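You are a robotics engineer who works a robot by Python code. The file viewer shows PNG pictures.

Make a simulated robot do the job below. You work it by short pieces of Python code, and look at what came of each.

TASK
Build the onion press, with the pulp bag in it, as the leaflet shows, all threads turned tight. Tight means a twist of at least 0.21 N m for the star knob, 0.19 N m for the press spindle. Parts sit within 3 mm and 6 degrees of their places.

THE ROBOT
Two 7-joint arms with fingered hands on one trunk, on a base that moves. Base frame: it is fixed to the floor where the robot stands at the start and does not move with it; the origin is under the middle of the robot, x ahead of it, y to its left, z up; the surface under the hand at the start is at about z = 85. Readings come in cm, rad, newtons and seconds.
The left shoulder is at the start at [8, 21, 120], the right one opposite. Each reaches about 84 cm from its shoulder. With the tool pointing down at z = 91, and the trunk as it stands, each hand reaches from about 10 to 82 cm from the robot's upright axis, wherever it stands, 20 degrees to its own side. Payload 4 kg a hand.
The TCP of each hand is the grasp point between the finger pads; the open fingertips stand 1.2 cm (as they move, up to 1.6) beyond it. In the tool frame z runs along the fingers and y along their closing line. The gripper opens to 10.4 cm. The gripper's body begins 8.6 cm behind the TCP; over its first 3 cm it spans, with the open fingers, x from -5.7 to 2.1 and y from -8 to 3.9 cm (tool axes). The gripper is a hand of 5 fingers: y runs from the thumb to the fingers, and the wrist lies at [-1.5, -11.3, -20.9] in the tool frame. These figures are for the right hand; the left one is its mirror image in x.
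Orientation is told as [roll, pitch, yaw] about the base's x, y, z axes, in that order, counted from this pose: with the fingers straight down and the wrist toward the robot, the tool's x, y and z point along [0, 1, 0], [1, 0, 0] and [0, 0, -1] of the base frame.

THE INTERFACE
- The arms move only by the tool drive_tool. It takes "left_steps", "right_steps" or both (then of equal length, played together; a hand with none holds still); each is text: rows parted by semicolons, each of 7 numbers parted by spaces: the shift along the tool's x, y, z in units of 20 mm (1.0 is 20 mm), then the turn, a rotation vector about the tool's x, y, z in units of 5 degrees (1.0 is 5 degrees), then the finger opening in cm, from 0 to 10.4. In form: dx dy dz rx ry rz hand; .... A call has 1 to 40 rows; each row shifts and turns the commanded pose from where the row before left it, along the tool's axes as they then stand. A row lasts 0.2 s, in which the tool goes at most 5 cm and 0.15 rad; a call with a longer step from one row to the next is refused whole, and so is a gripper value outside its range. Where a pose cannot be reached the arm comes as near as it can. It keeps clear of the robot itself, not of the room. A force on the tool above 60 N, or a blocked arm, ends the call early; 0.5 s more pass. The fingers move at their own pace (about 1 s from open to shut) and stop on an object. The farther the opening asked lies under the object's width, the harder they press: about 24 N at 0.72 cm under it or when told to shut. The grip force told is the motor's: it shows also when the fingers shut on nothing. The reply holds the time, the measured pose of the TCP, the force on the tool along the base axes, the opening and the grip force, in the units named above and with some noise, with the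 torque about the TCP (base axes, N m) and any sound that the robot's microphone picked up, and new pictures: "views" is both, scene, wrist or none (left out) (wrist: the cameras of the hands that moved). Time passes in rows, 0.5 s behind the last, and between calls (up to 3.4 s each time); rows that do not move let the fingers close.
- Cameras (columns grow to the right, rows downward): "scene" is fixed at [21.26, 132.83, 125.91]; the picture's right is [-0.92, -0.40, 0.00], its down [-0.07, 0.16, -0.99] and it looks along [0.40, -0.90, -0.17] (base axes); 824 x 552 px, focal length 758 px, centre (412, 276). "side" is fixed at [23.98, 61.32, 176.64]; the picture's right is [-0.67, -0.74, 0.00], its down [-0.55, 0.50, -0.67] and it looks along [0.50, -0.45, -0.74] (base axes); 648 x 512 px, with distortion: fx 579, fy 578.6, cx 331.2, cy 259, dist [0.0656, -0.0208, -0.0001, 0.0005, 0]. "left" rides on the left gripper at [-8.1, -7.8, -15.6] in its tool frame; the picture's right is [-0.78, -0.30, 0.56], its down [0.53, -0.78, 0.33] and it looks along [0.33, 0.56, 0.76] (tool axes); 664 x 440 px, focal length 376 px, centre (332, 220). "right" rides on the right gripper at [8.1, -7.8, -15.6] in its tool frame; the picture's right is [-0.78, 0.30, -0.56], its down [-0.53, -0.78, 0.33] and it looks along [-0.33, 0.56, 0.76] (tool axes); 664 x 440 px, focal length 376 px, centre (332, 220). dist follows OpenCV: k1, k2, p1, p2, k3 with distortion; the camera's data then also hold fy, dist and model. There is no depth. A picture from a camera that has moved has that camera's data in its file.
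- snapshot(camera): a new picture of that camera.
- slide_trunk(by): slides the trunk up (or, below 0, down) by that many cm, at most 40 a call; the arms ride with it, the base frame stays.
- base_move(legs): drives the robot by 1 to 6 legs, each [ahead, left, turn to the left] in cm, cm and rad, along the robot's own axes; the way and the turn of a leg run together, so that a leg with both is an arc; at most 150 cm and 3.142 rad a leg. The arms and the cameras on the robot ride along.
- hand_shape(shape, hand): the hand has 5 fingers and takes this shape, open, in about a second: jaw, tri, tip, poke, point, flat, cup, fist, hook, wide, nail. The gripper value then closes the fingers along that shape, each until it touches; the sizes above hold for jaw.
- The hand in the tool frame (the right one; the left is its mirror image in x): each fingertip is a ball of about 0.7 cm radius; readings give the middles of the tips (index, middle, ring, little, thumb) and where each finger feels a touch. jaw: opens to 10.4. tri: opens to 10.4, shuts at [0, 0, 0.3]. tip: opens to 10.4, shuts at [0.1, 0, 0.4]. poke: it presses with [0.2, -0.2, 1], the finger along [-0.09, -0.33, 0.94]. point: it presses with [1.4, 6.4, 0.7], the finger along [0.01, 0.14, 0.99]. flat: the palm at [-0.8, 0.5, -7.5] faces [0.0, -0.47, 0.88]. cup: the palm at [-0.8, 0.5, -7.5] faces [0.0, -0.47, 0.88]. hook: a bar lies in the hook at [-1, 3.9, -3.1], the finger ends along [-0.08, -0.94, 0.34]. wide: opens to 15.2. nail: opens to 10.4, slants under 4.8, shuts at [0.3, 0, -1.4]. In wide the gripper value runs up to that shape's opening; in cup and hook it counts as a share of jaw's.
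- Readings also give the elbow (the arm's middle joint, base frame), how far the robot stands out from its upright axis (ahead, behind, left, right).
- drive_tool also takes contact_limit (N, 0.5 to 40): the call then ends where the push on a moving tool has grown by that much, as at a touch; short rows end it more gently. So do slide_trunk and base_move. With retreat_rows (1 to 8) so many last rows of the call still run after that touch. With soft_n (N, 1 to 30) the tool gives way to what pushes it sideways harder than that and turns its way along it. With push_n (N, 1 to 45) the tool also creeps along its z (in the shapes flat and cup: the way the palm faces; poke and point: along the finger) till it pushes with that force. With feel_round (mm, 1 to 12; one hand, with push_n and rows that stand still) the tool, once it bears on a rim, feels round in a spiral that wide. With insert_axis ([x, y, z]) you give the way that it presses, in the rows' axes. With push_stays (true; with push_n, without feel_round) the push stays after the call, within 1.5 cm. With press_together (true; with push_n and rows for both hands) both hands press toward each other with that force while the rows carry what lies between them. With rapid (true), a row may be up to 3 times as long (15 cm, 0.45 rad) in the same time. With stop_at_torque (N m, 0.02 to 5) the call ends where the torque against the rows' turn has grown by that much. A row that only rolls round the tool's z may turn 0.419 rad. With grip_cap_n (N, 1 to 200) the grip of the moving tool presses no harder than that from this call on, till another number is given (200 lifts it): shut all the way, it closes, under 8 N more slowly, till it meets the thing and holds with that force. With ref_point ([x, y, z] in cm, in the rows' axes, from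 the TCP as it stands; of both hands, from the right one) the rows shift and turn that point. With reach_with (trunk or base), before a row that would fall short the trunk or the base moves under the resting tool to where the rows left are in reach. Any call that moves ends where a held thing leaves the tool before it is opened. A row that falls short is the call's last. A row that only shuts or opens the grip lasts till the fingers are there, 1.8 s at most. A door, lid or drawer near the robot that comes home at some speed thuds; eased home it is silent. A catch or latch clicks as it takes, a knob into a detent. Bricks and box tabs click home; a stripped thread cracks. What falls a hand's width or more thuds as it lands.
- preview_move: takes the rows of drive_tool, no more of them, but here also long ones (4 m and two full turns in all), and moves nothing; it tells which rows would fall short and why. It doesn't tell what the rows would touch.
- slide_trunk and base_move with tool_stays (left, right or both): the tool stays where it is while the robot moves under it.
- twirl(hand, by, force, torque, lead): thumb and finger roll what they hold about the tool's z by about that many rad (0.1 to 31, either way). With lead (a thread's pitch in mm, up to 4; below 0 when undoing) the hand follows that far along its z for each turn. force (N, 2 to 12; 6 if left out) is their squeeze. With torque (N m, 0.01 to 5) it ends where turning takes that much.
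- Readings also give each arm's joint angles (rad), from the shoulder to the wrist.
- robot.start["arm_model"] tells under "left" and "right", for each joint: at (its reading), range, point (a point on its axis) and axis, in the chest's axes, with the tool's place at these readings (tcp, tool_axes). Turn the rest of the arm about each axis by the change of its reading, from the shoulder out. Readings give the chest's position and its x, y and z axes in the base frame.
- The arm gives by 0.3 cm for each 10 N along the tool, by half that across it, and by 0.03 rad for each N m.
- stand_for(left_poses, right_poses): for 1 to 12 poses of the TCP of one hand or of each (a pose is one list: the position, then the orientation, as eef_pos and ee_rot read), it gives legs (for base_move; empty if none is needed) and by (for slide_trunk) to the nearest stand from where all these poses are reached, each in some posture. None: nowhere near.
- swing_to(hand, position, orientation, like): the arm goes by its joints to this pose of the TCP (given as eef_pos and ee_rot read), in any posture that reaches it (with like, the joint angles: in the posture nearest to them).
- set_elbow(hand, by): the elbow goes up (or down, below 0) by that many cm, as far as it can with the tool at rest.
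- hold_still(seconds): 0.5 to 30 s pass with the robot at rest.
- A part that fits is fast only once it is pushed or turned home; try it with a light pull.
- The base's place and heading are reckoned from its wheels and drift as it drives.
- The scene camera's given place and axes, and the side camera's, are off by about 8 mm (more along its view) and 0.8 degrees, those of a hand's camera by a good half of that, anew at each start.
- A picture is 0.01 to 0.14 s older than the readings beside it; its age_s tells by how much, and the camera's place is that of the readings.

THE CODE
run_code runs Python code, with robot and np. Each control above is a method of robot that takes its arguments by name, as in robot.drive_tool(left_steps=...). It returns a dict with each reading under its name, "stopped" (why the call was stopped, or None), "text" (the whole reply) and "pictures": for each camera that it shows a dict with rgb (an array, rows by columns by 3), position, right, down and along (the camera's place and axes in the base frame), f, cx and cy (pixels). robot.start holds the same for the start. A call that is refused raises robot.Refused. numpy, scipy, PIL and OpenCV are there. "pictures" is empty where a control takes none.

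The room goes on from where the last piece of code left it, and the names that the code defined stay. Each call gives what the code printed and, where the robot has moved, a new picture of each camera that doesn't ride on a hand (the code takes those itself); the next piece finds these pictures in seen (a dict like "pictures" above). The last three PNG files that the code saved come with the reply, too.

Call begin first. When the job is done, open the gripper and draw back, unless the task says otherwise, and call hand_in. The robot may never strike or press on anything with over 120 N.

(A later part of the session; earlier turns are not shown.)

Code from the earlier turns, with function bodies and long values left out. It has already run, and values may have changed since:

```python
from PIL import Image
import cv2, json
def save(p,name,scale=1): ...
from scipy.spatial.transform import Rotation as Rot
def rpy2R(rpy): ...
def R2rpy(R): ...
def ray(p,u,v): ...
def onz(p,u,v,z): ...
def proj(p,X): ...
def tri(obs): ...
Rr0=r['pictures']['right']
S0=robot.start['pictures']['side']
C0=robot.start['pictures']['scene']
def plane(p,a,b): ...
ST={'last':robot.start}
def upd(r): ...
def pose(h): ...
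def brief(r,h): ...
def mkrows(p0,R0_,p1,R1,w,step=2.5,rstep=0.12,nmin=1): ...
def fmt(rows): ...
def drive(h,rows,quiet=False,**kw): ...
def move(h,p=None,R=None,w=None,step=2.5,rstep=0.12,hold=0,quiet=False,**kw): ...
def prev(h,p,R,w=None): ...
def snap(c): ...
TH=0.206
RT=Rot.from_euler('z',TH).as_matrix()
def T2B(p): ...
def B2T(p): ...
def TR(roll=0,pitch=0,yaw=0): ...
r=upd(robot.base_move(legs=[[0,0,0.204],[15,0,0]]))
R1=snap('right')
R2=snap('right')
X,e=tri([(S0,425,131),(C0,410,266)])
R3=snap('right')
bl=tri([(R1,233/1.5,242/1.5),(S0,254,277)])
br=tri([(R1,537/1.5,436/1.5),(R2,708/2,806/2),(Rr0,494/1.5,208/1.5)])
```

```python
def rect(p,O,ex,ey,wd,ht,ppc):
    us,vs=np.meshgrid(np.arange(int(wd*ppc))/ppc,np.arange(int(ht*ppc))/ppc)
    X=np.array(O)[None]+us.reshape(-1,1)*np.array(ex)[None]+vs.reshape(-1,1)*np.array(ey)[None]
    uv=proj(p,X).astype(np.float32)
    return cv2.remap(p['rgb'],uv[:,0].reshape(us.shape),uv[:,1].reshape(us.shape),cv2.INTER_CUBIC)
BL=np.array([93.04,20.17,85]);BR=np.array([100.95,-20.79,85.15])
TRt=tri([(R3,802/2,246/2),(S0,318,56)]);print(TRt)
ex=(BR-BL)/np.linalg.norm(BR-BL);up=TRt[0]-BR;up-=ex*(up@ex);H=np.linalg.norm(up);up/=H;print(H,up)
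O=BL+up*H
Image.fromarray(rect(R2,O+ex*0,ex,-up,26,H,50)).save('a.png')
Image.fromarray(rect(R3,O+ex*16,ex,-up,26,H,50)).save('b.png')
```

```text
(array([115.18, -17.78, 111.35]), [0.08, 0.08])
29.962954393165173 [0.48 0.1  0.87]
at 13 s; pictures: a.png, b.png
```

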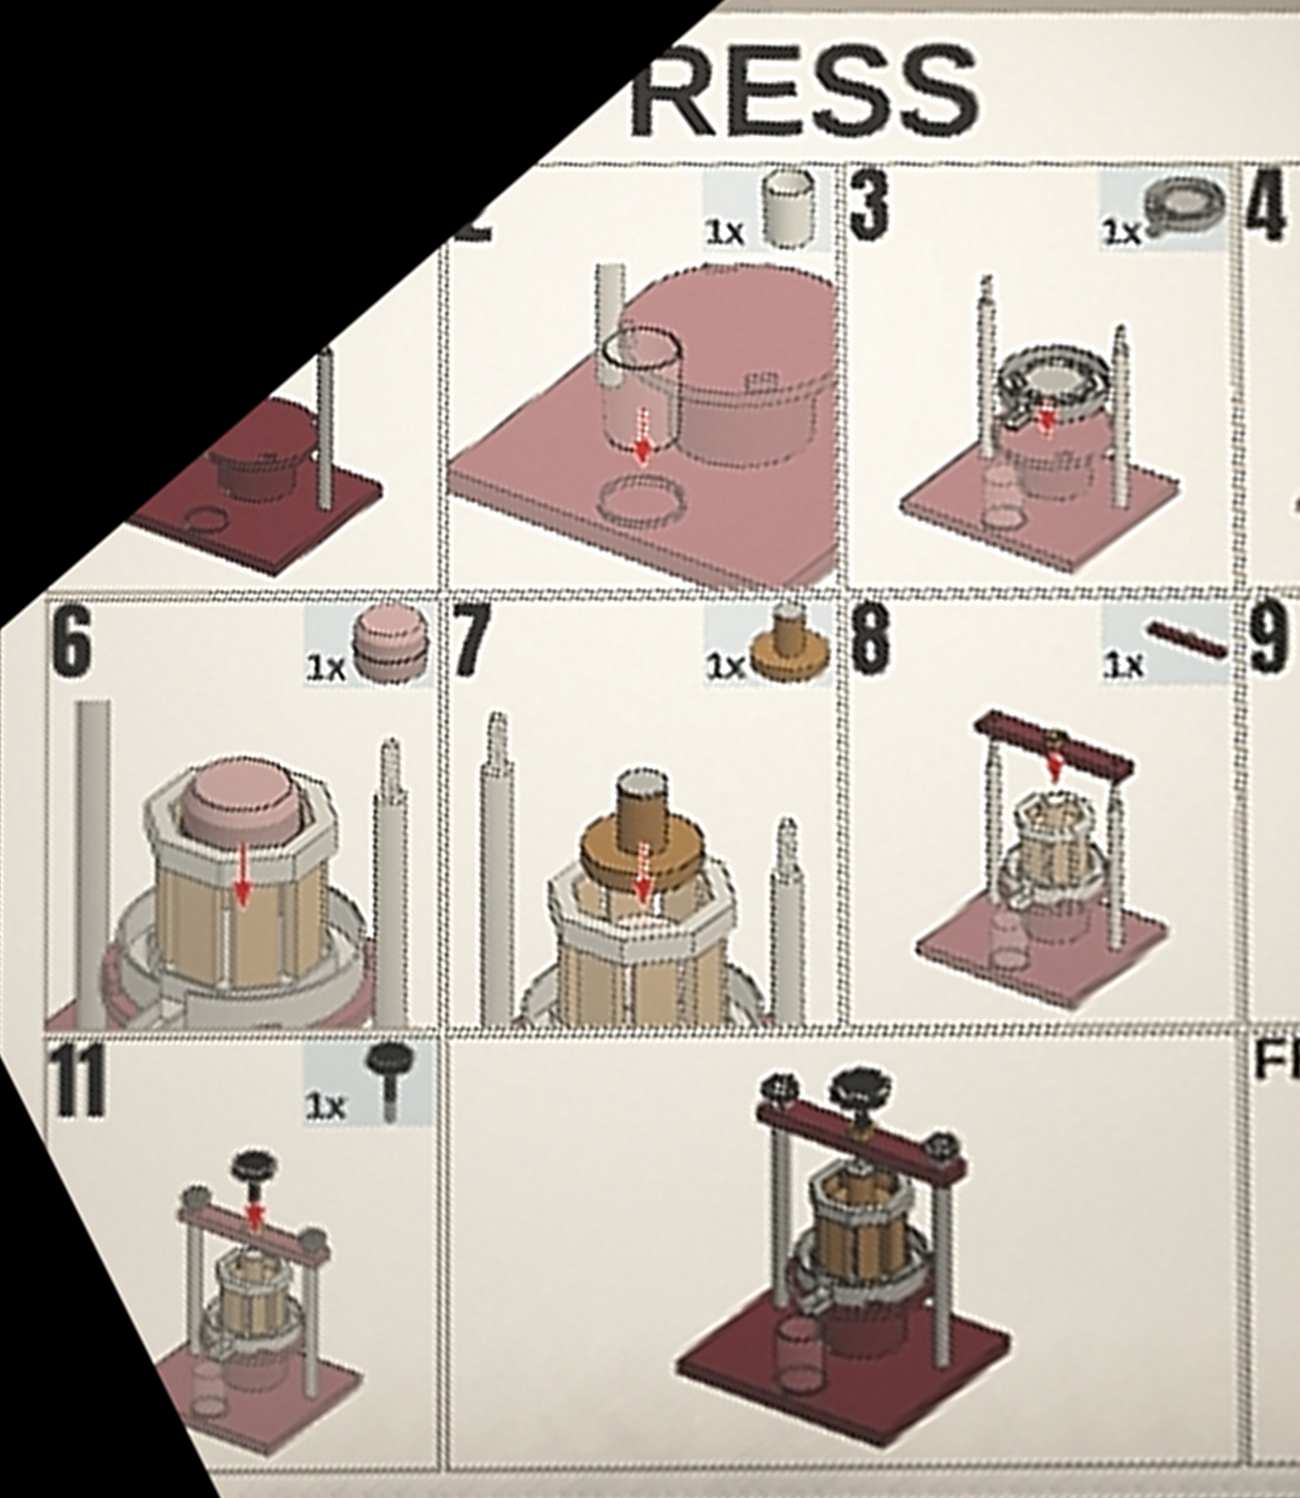

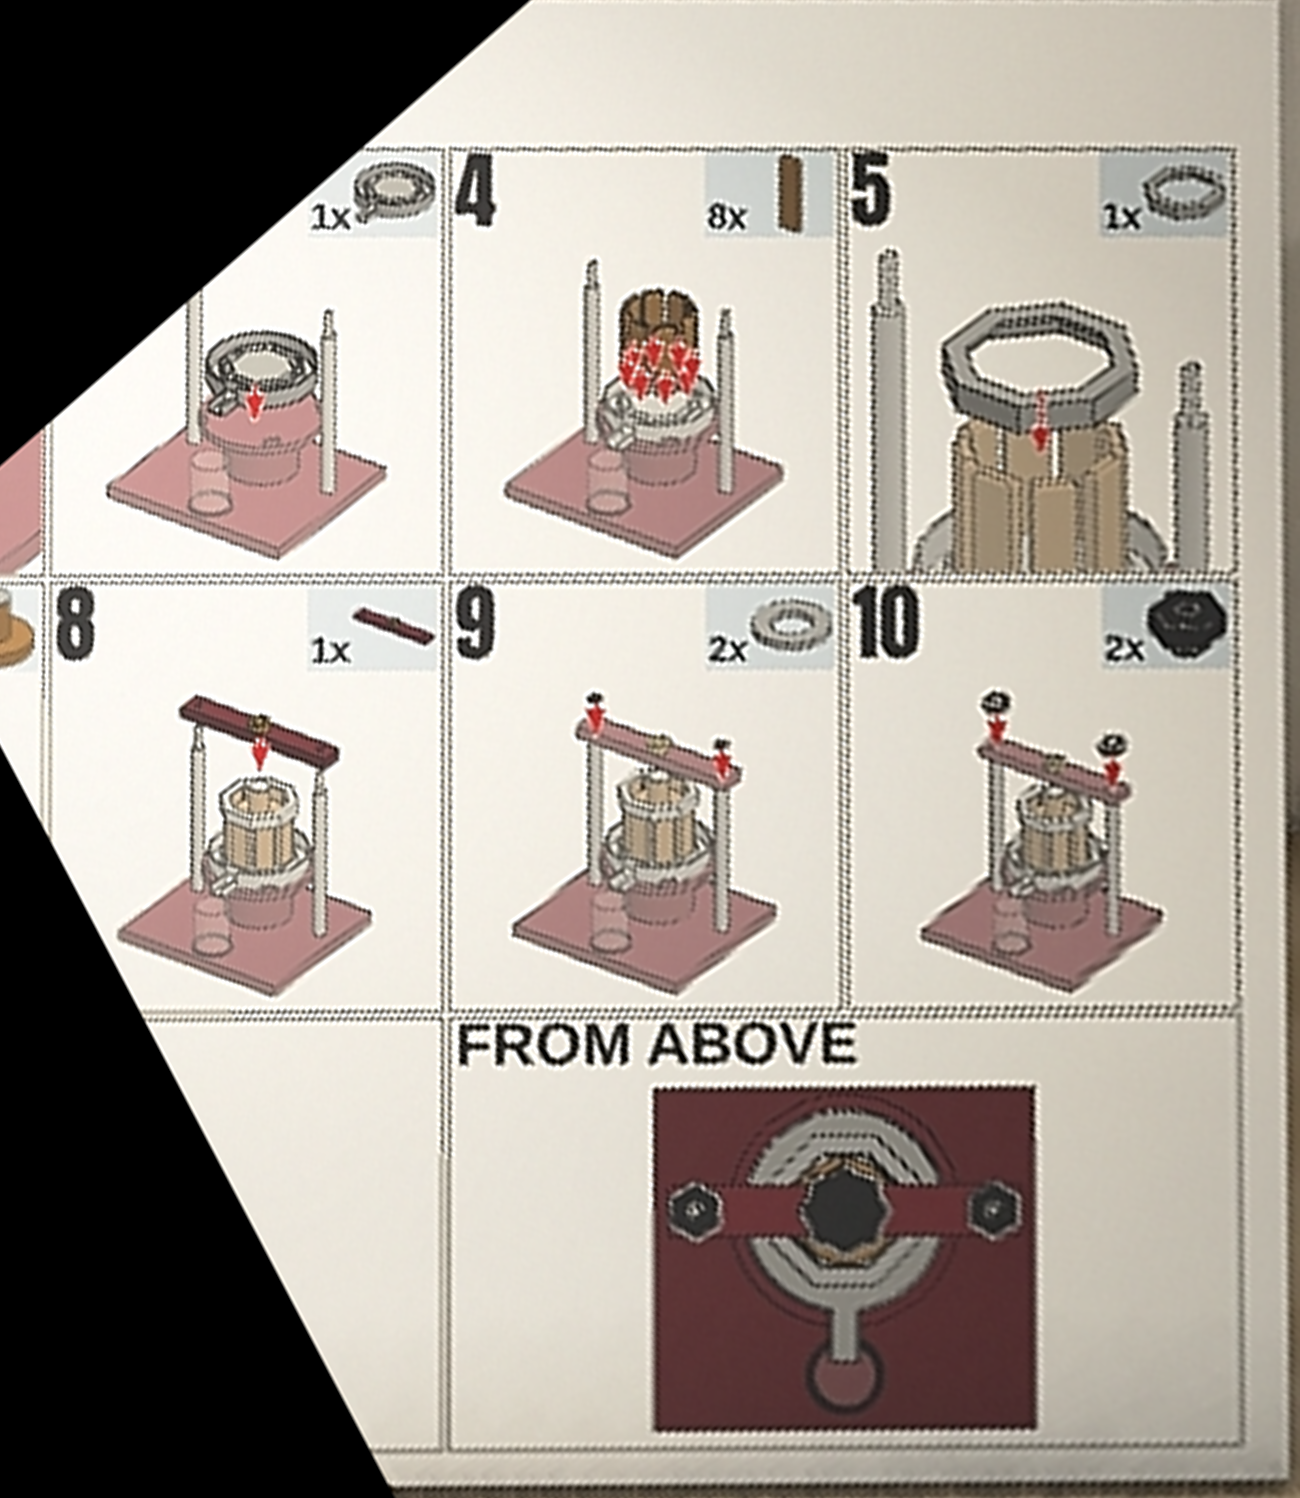

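```python
VIEWS={'right':[R2,R3],'left':[]}
def look(h,pT,rpy,name=None,scale=2):
    r=move(h,T2B(pT),TR(*rpy),hold=2,quiet=True)
    p=snap(h);p['tcp'],p['R']=pose(h);VIEWS[h].append(p)
    e=np.linalg.norm(p['tcp']-T2B(pT))
    print(len(VIEWS[h])-1,'err %.2f'%e,np.round(np.array(R2rpy(RT.T@p['R']))-rpy,3),'elbow',B2T(r[h+'_elbow']))
    if name: save(p,name,scale)
    return p
look('right',[80,-48,108],[0,0,0],'a.png')
look('right',[68,-46,106],[0,0.15,0],'b.png')
look('right',[68,-30,106],[0,0.15,0],'c.png')
```

```text
2 err 0.19 [ 0.01 -0.   -0.  ] elbow [ 50.57 -28.79 116.75]
3 err 0.06 [-0.01  0.   -0.  ] elbow [ 48.22 -25.82 110.87]
4 err 0.08 [-0.  0.  0.] elbow [ 45.84 -15.9  107.04]
at 18 s; pictures: scene, side, a.png, b.png, c.png
```

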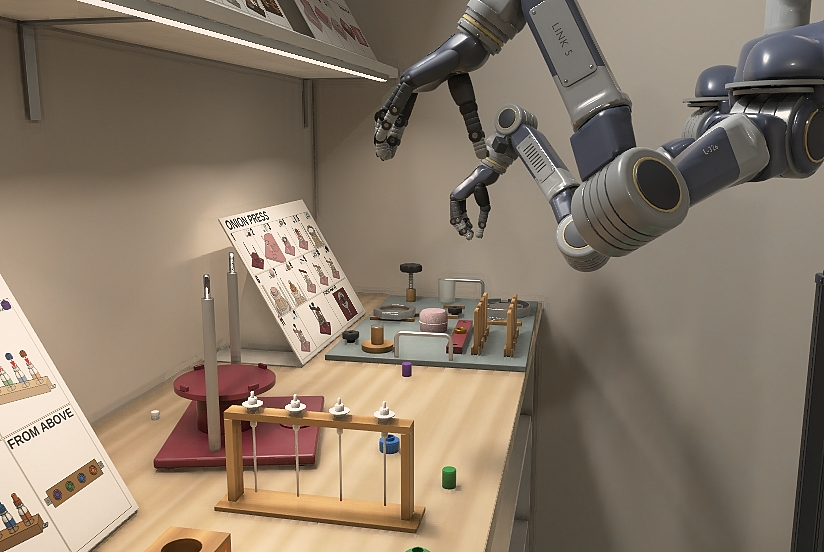

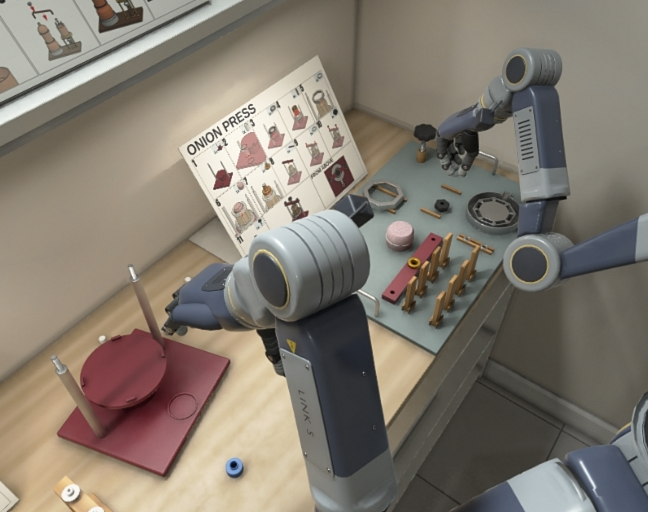

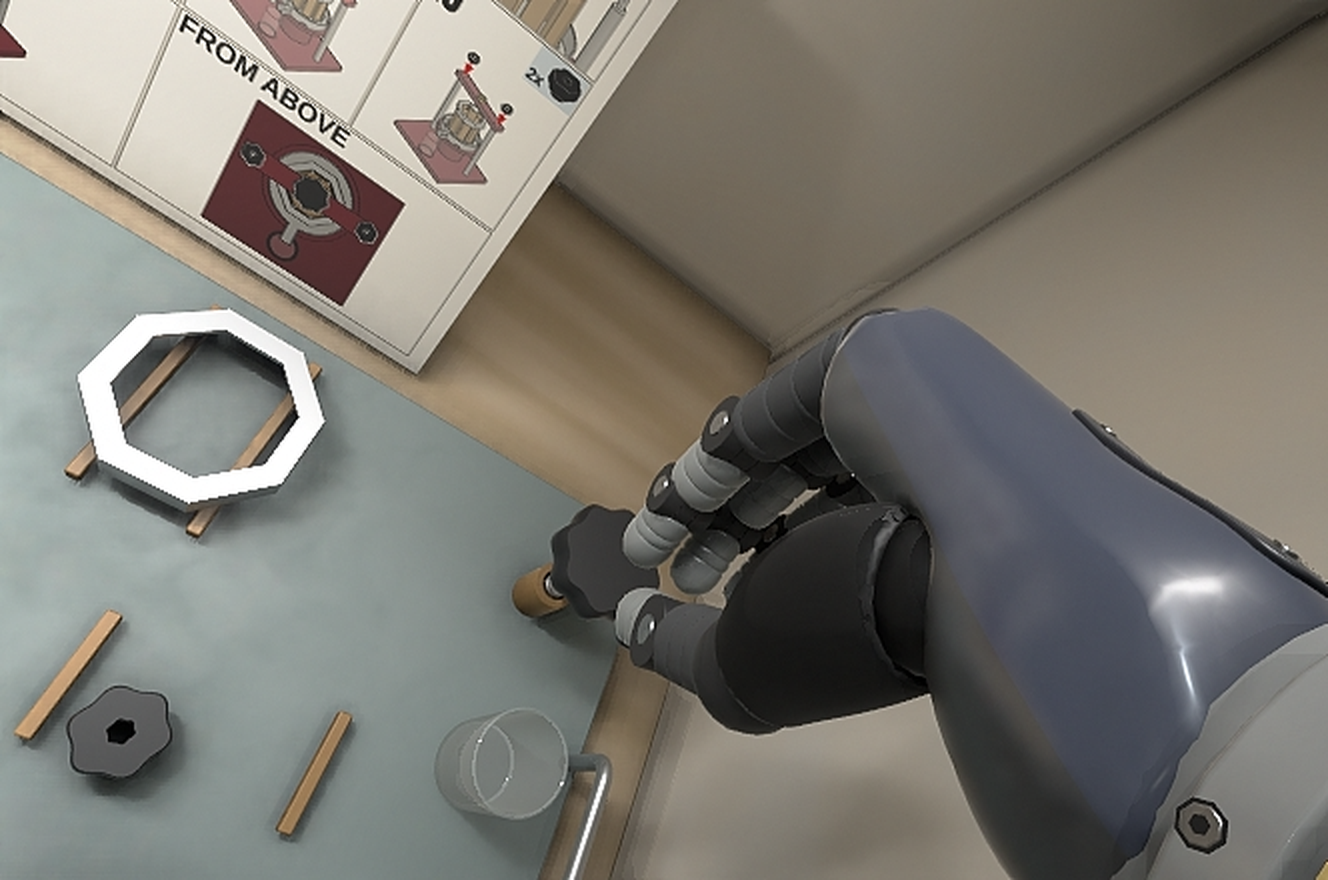

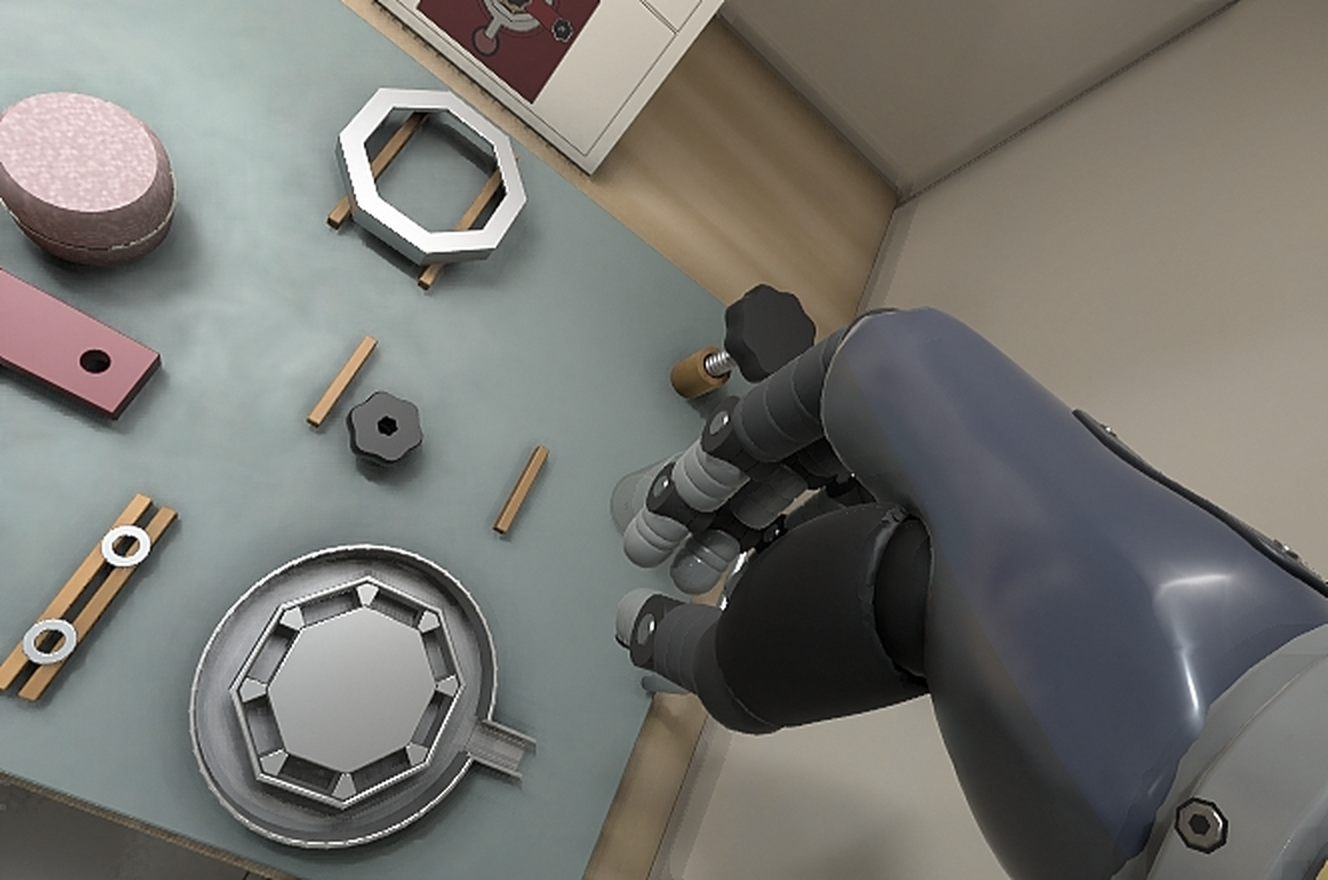

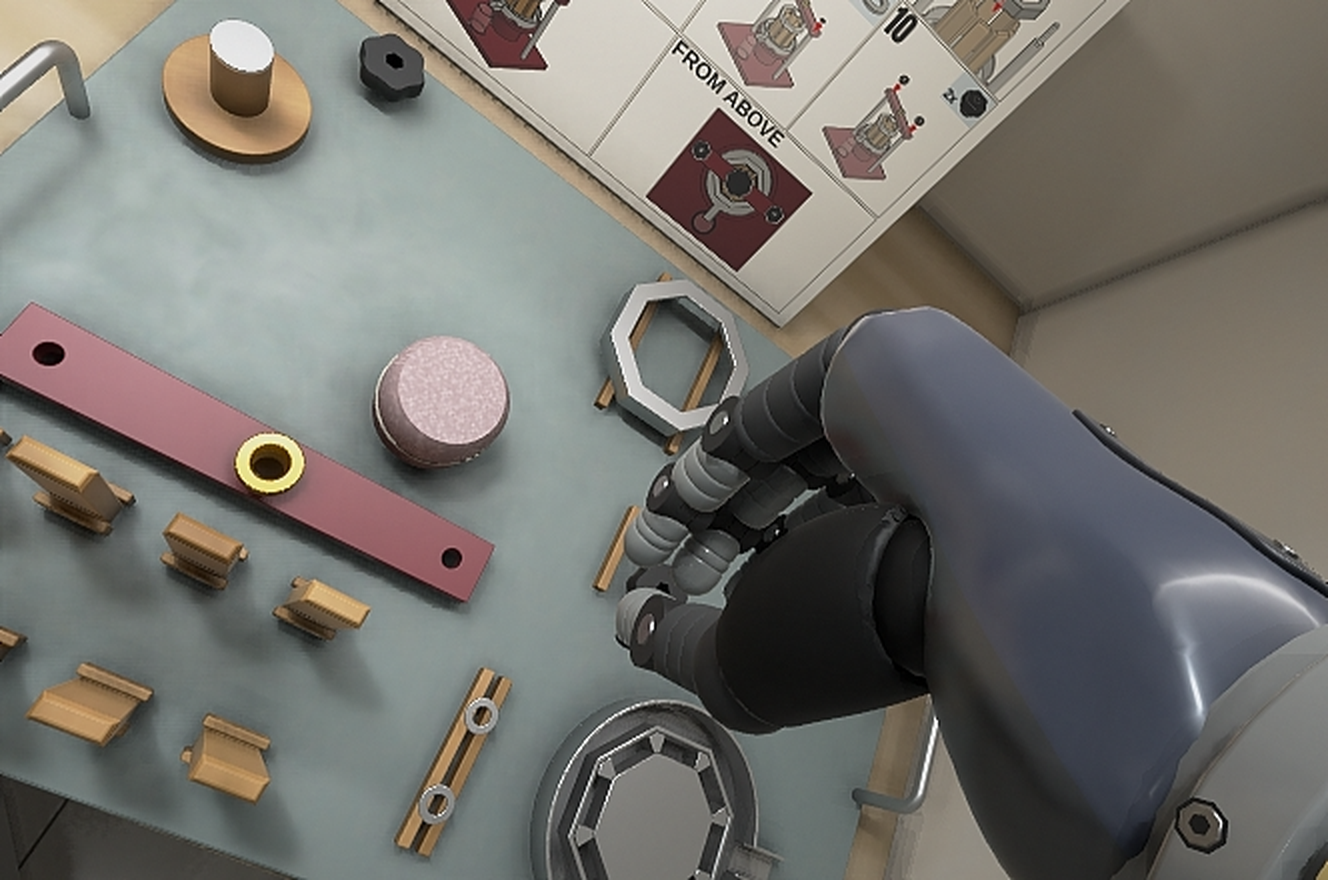

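```python
look('right',[66,-20,107],[0,0.0,0],'a.png')
look('right',[78,-20,107],[0,-0.2,0.6])
look('right',[78,-25,107],[0,-0.2,-0.5])
look('right',[80,-28,107],[0.35,-0.2,-0.2],'b.png')
look('right',[78,-28,107],[-0.35,-0.2,0.2])
look('right',[76,-36,106],[0,-0.1,0.7],'c.png')
look('right',[74,-33,108],[0,-0.6,0.0])
look('right',[72,-30,112],[0,0,0.0])
```

```text
5 err 0.22 [ 0.01  0.   -0.  ] elbow [ 40.08 -10.56 103.83]
6 err 0.13 [-0.01  0.    0.  ] elbow [ 46.5  -14.92 108.37]
7 err 0.22 [-0.  0. -0.] elbow [ 42.39  -9.48 106.  ]
8 err 0.19 [-0. -0. -0.] elbow [ 46.58 -14.39 108.15]
9 err 0.04 [ 0.01 -0.   -0.  ] elbow [ 42.44 -14.24 104.04]
10 err 0.18 [-0.   -0.    0.01] elbow [ 49.02 -25.58 111.93]
11 err 0.16 [-0.    0.01 -0.  ] elbow [ 39.47 -13.36 102.43]
12 err 0.16 [ 0.01 -0.    0.  ] elbow [ 48.48 -14.42 111.19]
at 34 s; pictures: scene, side, a.png, b.png, c.png
```

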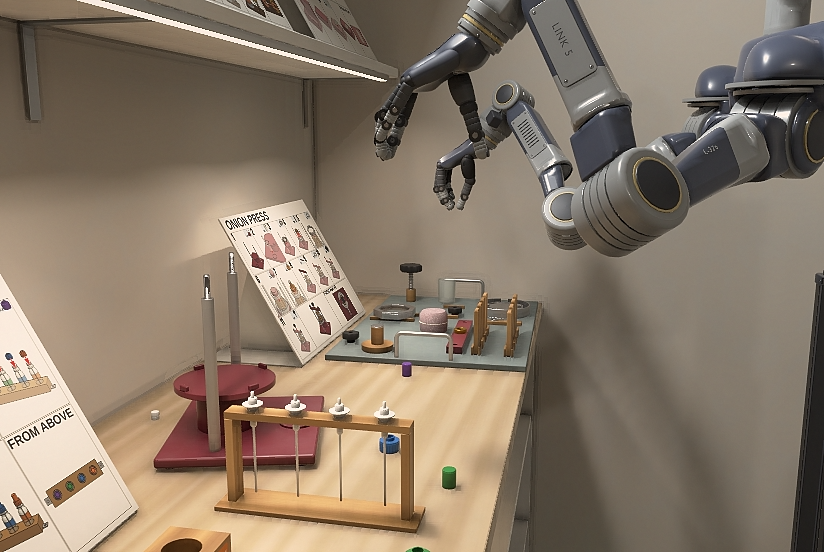

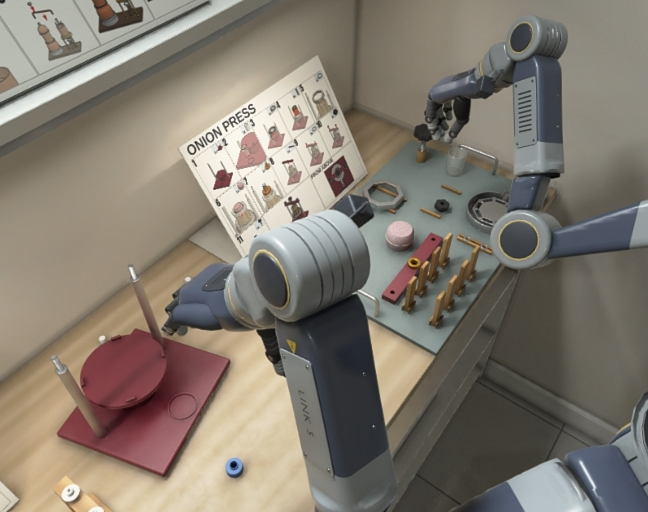

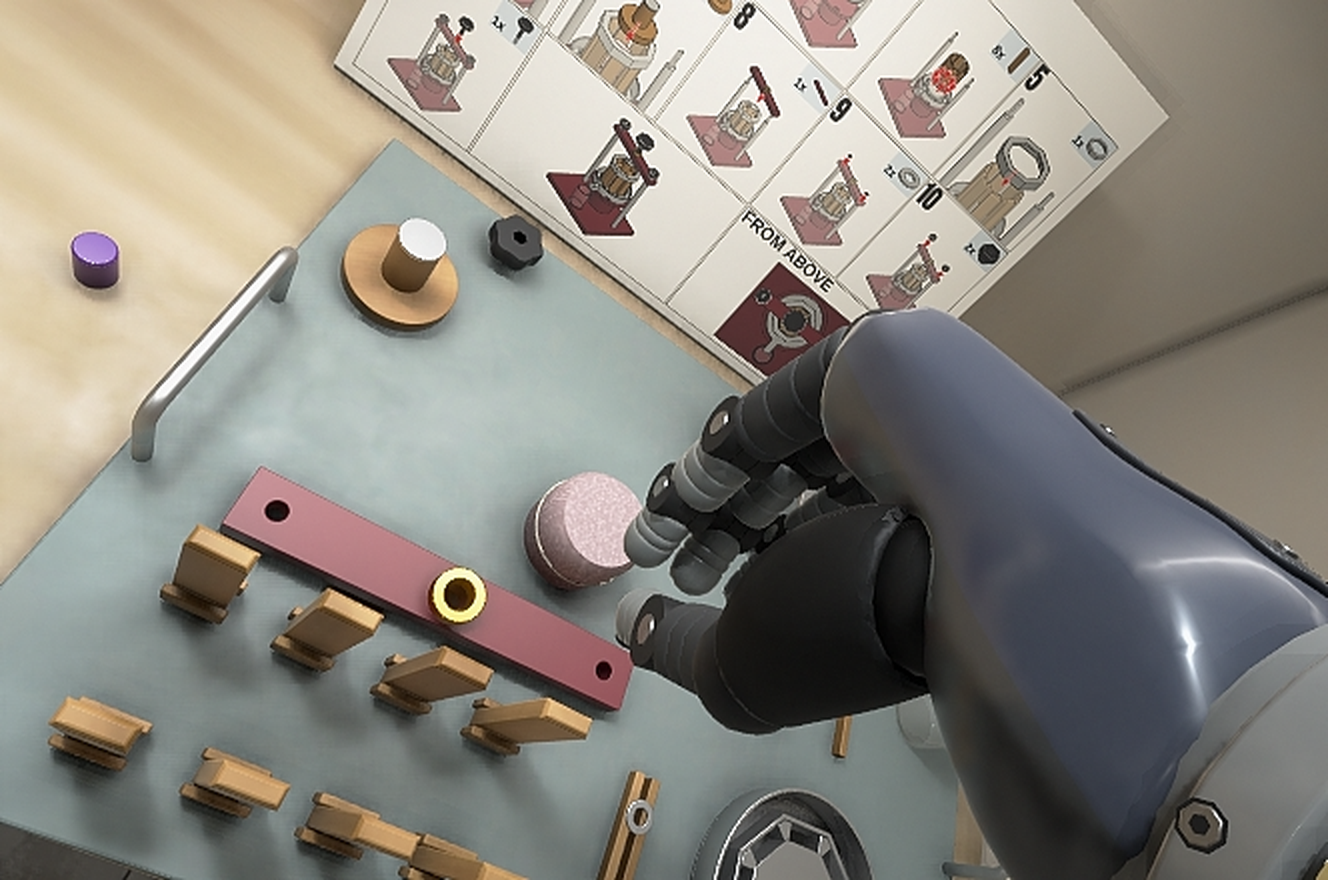

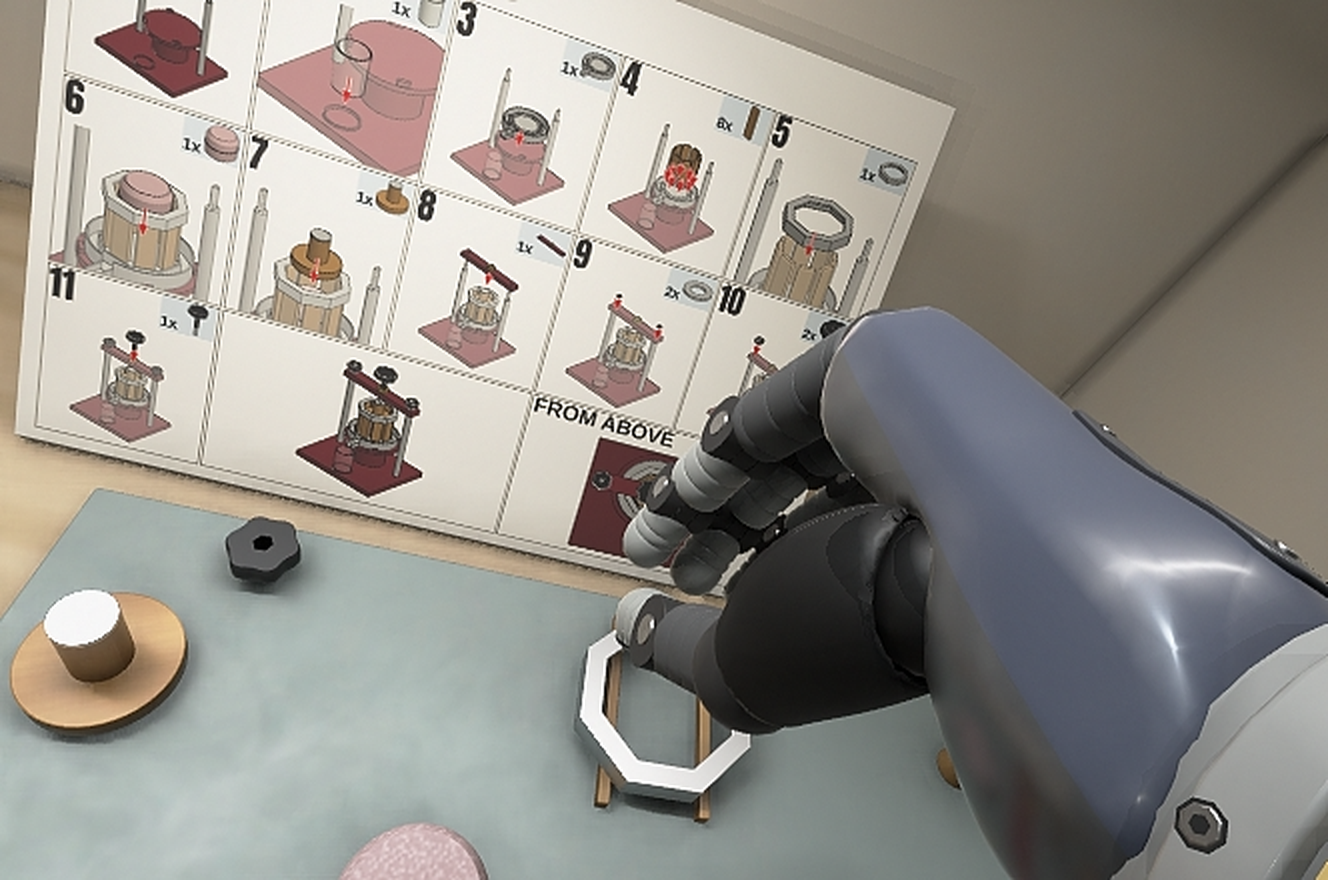

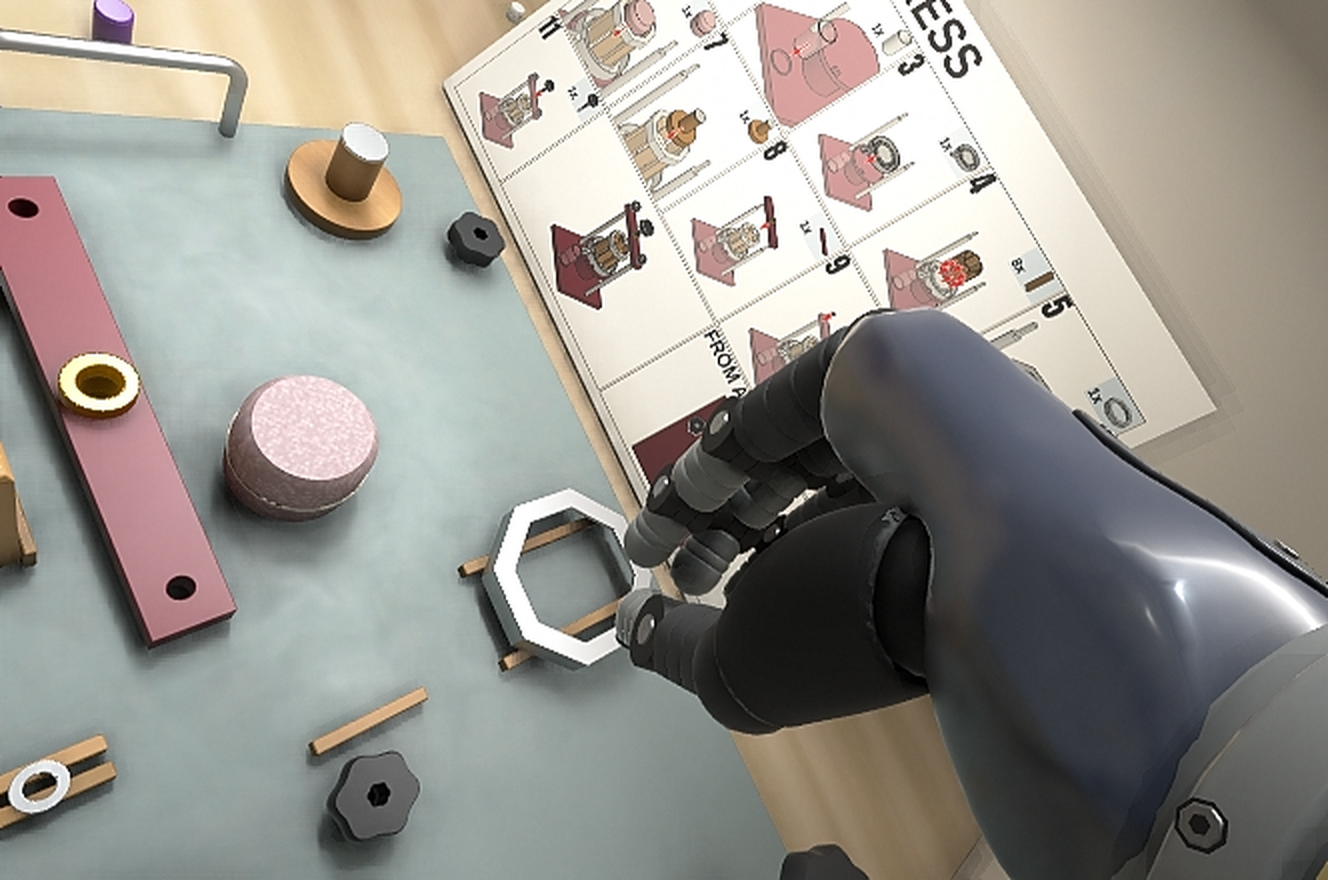

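```python
from scipy.optimize import least_squares
def camR(p): return np.array([p['right'],p['down'],p['along']],float).T
# nominal mount
for p in VIEWS['right'][2:6]:
    print(p['R'].T@(np.array(p['position'])-p['tcp']), (p['R'].T@camR(p)).round(4).tolist())
# hand mask: low variance across views
def handmask(h):
    m=np.zeros((440,664),np.uint8)
    pts=np.array([[300,290],[305,260],[345,200],[420,148],[470,148],[560,205],[664,290],[664,440],[485,440],[455,360],[370,375],[305,330]])
    if h=='left': pts=np.array([[664-x,y] for x,y in pts])
    cv2.fillPoly(m,[pts.astype(np.int32)],255);return m
def leafmatches(views,h,O,ex,ey,ref=None):
    ppc=16;wd,ht=41,29.5
    rs=[];ms=[]
    for p in views:
        g=cv2.cvtColor(rect(p,O,ex,ey,wd,ht,ppc),cv2.COLOR_RGB2GRAY);rs.append(g)
        q=dict(p);mm=255-handmask(h);mm[:3]=0;mm[-3:]=0;mm[:,:3]=0;mm[:,-3:]=0;q['rgb']=mm
        ms.append(rect(q,O,ex,ey,wd,ht,ppc)>250)
    tracks=[];used=np.zeros(rs[0].shape,np.uint8)
    order=np.argsort([-m.sum() for m in ms])
    for i in order[:4]:
        mk=cv2.erode(ms[i].astype(np.uint8),np.ones((35,35)))*(1-used)
        cs=cv2.goodFeaturesToTrack(cv2.GaussianBlur(rs[i],(0,0),1.5),80,0.05,24,mask=mk)
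        if cs is None: continue
        for c in cs[:,0].astype(int):
            x,y=c;r_=14;s=14
            if min(x,y)<r_+s or x>=rs[i].shape[1]-r_-s-1 or y>=rs[i].shape[0]-r_-s-1: continue
            cv2.circle(used,(int(x),int(y)),20,1,-1)
            t=cv2.GaussianBlur(rs[i],(0,0),1)[y-r_:y+r_+1,x-r_:x+r_+1];tr=[]
            for j in range(len(views)):
                if not ms[j][y-r_-3:y+r_+4,x-r_-3:x+r_+4].all(): continue
                res=cv2.matchTemplate(cv2.GaussianBlur(rs[j][y-r_-s:y+r_+s+1,x-r_-s:x+r_+s+1],(0,0),1),t,cv2.TM_CCOEFF_NORMED)
                _,mx,_,(u,v)=cv2.minMaxLoc(res)
                if mx<0.85 or u in(0,2*s) or v in (0,2*s): continue
                du=0.5*(res[v,u-1]-res[v,u+1])/(res[v,u-1]-2*mx+res[v,u+1]);dv=0.5*(res[v-1,u]-res[v+1,u])/(res[v-1,u]-2*mx+res[v+1,u])
                X=O+ex*(x+u-s+du)/ppc+ey*(y+v-s+dv)/ppc
                tr.append((j,)+tuple(proj(views[j],X)[0]))
            if len(tr)>=4: tracks.append(tr)
    return tracks
tracks=leafmatches(VIEWS['right'],'right',O,ex,-up)
print(len(tracks),sum(map(len,tracks)))
def adj(p,d,e=None):
    q=dict(p);C=camR(p);pos=np.array(p['position'])+C@d[:3];C=C@Rot.from_rotvec(d[3:6]).as_matrix()
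    if e is not None: pos=pos+e[:3];C=Rot.from_rotvec(e[3:6]).as_matrix()@C
    q['position']=pos;q['right'],q['down'],q['along']=C.T
    if len(d)>6:q['f']=p['f']*(1+d[6])
    return q
def calib(views,tracks,nf=6):
    vi=np.array([o[0] for t in tracks for o in t]);ti=np.array([k for k,t in enumerate(tracks) for o in t]);uv=np.array([o[1:] for t in tracks for o in t])
    nv=len(views)
    def f(x,full=False):
        qs=[adj(p,x[:nf],x[nf+6*i:nf+6*i+6]) for i,p in enumerate(views)]
        P=np.array([q['position'] for q in qs])[vi];C=np.array([camR(q) for q in qs])[vi];F=qs[0]['f']
        d=np.einsum('nij,nj->ni',C,np.c_[(uv-[332,220])/F,np.ones(len(uv))]);d/=np.linalg.norm(d,axis=1)[:,None]
        M=np.eye(3)-d[:,:,None]*d[:,None,:];A=np.zeros((len(tracks),3,3));b=np.zeros((len(tracks),3))
        np.add.at(A,ti,M);np.add.at(b,ti,np.einsum('nij,nj->ni',M,P));X=np.linalg.solve(A,b[...,None])[...,0]
        c=np.einsum('nji,nj->ni',C,X[ti]-P);e=(c[:,:2]/c[:,2:]*F+[332,220]-uv).ravel()
        if full: return e,X
        pr=x[nf:].reshape(-1,6)/np.array([.03,.03,.03,.0015,.0015,.0015])
        e=e/0.3;e=np.sign(e)*np.sqrt(2*(np.sqrt(1+e*e)-1))
        return np.r_[e,pr.ravel(),x[:3]/0.4,x[3:6]/0.008]
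    s=least_squares(f,np.zeros(nf+6*nv),x_scale='jac')
    e,X=f(s.x,True);cov=np.linalg.inv(s.jac.T@s.jac)
    print('rms',np.sqrt(np.mean(e**2)),np.median(abs(e)),'d',s.x[:nf].round(4).tolist(),'sd',np.sqrt(np.diag(cov))[:nf].round(4).tolist())
    print(s.x[nf:].reshape(-1,6).std(0).round(4).tolist())
    return s.x[:nf],X
dR_,XL=calib(VIEWS['right'],tracks)
calib(VIEWS['right'],tracks,7);
```

```text
[  8.16  -7.84 -15.5 ] [[-0.7766, -0.5328, -0.3363], [0.2928, -0.7777, 0.5563], [-0.5579, 0.3336, 0.7599]]
[  8.15  -7.71 -15.47] [[-0.7754, -0.5367, -0.3326], [0.2993, -0.7763, 0.5549], [-0.556, 0.3308, 0.7626]]
[  8.18  -7.8  -15.46] [[-0.7773, -0.5333, -0.3336], [0.2959, -0.7779, 0.5543], [-0.5552, 0.3321, 0.7626]]
[  8.03  -7.67 -15.53] [[-0.7748, -0.5362, -0.3351], [0.2961, -0.776, 0.5569], [-0.5587, 0.3322, 0.7599]]
143 986
rms 0.20617959630019705 0.03748046935982785 d [0.0942, -0.0641, -0.8057, -0.0009, -0.0027, -0.0015] sd [0.0515, 0.0518, 0.0653, 0.0013, 0.0013, 0.0015]
[0.034, 0.0132, 0.0386, 0.001, 0.0018, 0.0009]
rms 0.20641017366355915 0.037758985853272975 d [0.1081, -0.0607, -0.7675, -0.001, -0.003, -0.0015, -0.0011] sd [0.0552, 0.0521, 0.0852, 0.0013, 0.0013, 0.0015, 0.0015]
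[0.0332, 0.0129, 0.0387, 0.001, 0.0018, 0.0008]
at 34 s; pictures: none, as the robot has not moved
```

```python
for i in range(3):
    p=snap('right');print(np.array(p['position']).round(3).tolist(),np.array(p['along']).round(4).tolist())
for i in range(3):
    r=upd(robot.hold_still(seconds=0.5));print(r['right_eef_pos'],r['right_ee_rot'],r['right_contact_force']);p=snap('right');print('   ',np.array(p['position']).round(3).tolist(),np.array(p['along']).round(4).tolist())
V=[adj(p,dR_) for p in VIEWS['right']]
es=[]
for t in tracks:
    X,e=tri([(V[j],u,v) for j,u,v in t]);es+=[np.linalg.norm(proj(V[j],X)[0]-[u,v]) for j,u,v in t]
print(np.median(es))
print('crossbar holes',B2T(tri([(V[4],48/2,353/2),(V[5],277/2,510/2),(V[10],24/2,207/2)])[0]),tri([(V[4],452/2,557/2),(V[5],604/2,669/2),(V[10],181/2,587/2),(V[3],95/2,361/2)]))
```

```text
[67.56, -8.46, 127.55] [0.6134, -0.2079, -0.7619]
[67.56, -8.46, 127.55] [0.6134, -0.2079, -0.7619]
[67.56, -8.46, 127.55] [0.6134, -0.2079, -0.7619]
[76.65, -14.58, 111.87] [0.006, -0.001, 0.208] [-0.3, -0.4, 0.4]
    [67.54, -8.45, 127.55] [0.6142, -0.2082, -0.7612]
[76.65, -14.57, 111.87] [0.006, -0.001, 0.208] [-0.5, -0.1, 0.3]
    [67.54, -8.45, 127.54] [0.6141, -0.2081, -0.7612]
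[76.65, -14.57, 111.87] [0.006, -0.001, 0.208] [-0.1, -0.3, -0.5]
    [67.54, -8.45, 127.54] [0.6141, -0.2082, -0.7612]
0.860268264034448
crossbar holes [ 68.78 -10.88  87.32] (array([ 73.72, -13.73,  87.51]), [0.11, 0.16, 0.15, 0.17])
at 35 s; pictures: scene, side
```

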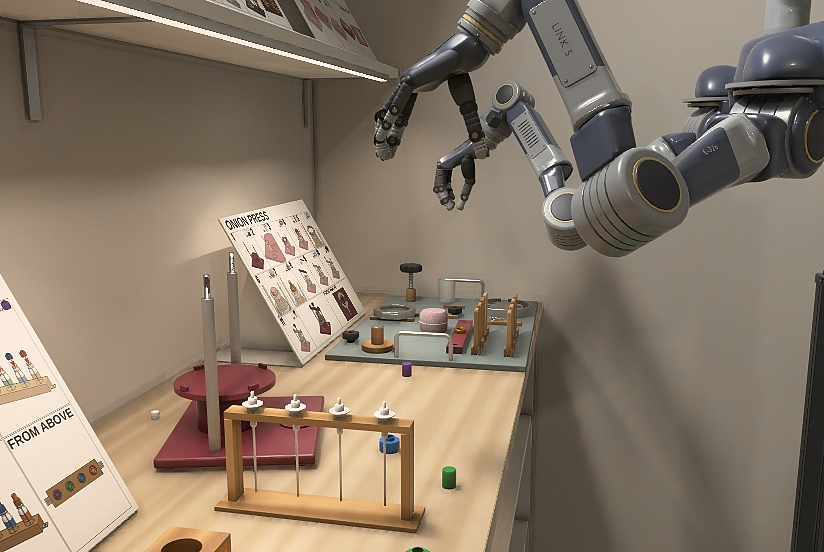

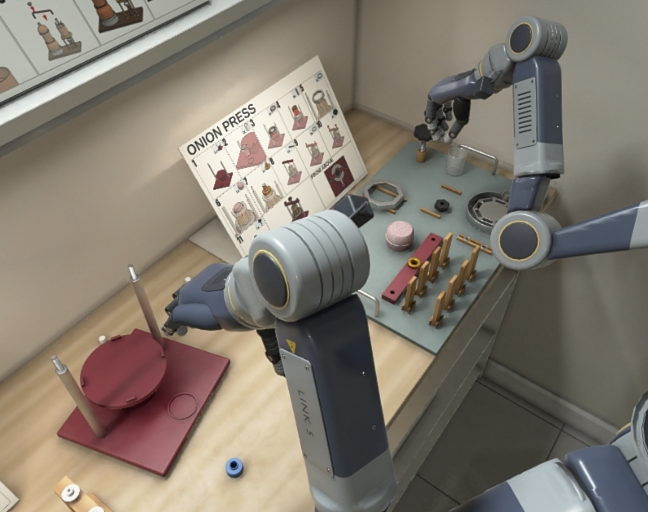

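```python
def crop(p,box,scale=4,pts=(),name='c.png',grid=True,gamma=1.0):
    x0,y0,x1,y1=[int(b) for b in box]
    M=np.array([[scale,0,-x0*scale],[0,scale,-y0*scale]],float)
    im=cv2.warpAffine(p['rgb'],M,(int((x1-x0)*scale),int((y1-y0)*scale)),flags=cv2.INTER_CUBIC)
    if gamma!=1: im=(255*(im/255.)**gamma).astype(np.uint8)
    for k,(u,v) in enumerate(pts):
        if abs(u)<1e4 and abs(v)<1e4: cv2.circle(im,(int(round((u-x0)*scale)),int(round((v-y0)*scale))),2,(0,255,0),-1)
    if grid:
        st=10 if scale>=4 else 20
        for x in range(-(-x0//st)*st,x1,st):
            cv2.line(im,(int((x-x0)*scale),0),(int((x-x0)*scale),8),(255,255,0),1)
            if x%(2*st)==0: cv2.putText(im,str(x),(int((x-x0)*scale)-12,20),0,0.4,(255,255,0),1)
        for y in range(-(-y0//st)*st,y1,st):
            cv2.line(im,(0,int((y-y0)*scale)),(8,int((y-y0)*scale)),(255,255,0),1)
            if y%(2*st)==0: cv2.putText(im,str(y),(10,int((y-y0)*scale)+4),0,0.4,(255,255,0),1)
    if name: Image.fromarray(im).save(name)
    return im
def ballpts(q,c,r=0.7,n=24):
    d=c-q['position'];d/=np.linalg.norm(d);a=np.cross(d,[0,0,1]);a/=np.linalg.norm(a);b=np.cross(d,a)
    t=np.linspace(0,2*np.pi,n,endpoint=False)
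    return proj(q,c+r*(np.outer(np.cos(t),a)+np.outer(np.sin(t),b)))
p=snap('right');tp,R=pose('right');ft=np.array(ST['last']['right_fingertips']);print(ft)
ims=[]
for q in (p,adj(p,dR_)):
    ims.append(crop(p,(290,230,400,340),6,np.vstack([ballpts(q,tp+R@f) for f in ft[[0,1,4]]]),None))
move('right',w=10.4,hold=6,quiet=True)
p=snap('right');tp,R=pose('right');ft=np.array(ST['last']['right_fingertips']);print(ft)
for q in (p,adj(p,dR_)):
    ims.append(np.vstack([crop(p,(310,170,420,225),6,np.vstack([ballpts(q,tp+R@f) for f in ft[[0,1,4]]]),None),crop(p,(240,385,350,440),6,np.vstack([ballpts(q,tp+R@f) for f in ft[[0,1,4]]]),None)]))
Image.fromarray(np.vstack([np.hstack(ims[:2]),np.hstack(ims[2:])])).save('c.png')
print([round(float(np.median([np.linalg.norm(proj(V[j],tri([(V[j],u,v) for j,u,v in t])[0])[0]-[u,v]) for t in tracks for j,u,v in t if j==k])),2) for k in range(13)])
```

```text
[[ 0.64  0.88  0.34]
 [-1.16  0.94  0.34]
 [-2.74  0.91  0.05]
 [-4.32  1.19 -1.2 ]
 [ 0.01 -1.01  0.29]]
[[ 0.63  5.66  0.29]
 [-1.02  5.88  0.37]
 [-2.78  5.92 -0.06]
 [-4.27  5.38 -1.71]
 [ 0.   -5.96  0.17]]
numpy/_core/fromnumeric.py:3860: RuntimeWarning: Mean of empty slice.
  return _methods._mean(a, axis=axis, dtype=dtype,
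numpy/_core/_methods.py:144: RuntimeWarning: invalid value encountered in scalar divide
  ret = ret.dtype.type(ret / rcount)
[1.2, 1.43, 0.38, nan, 1.49, 0.93, 1.8, 1.29, 0.61, 0.53, 0.53, 0.22, 1.46]
at 42 s; pictures: scene, side, c.png
```

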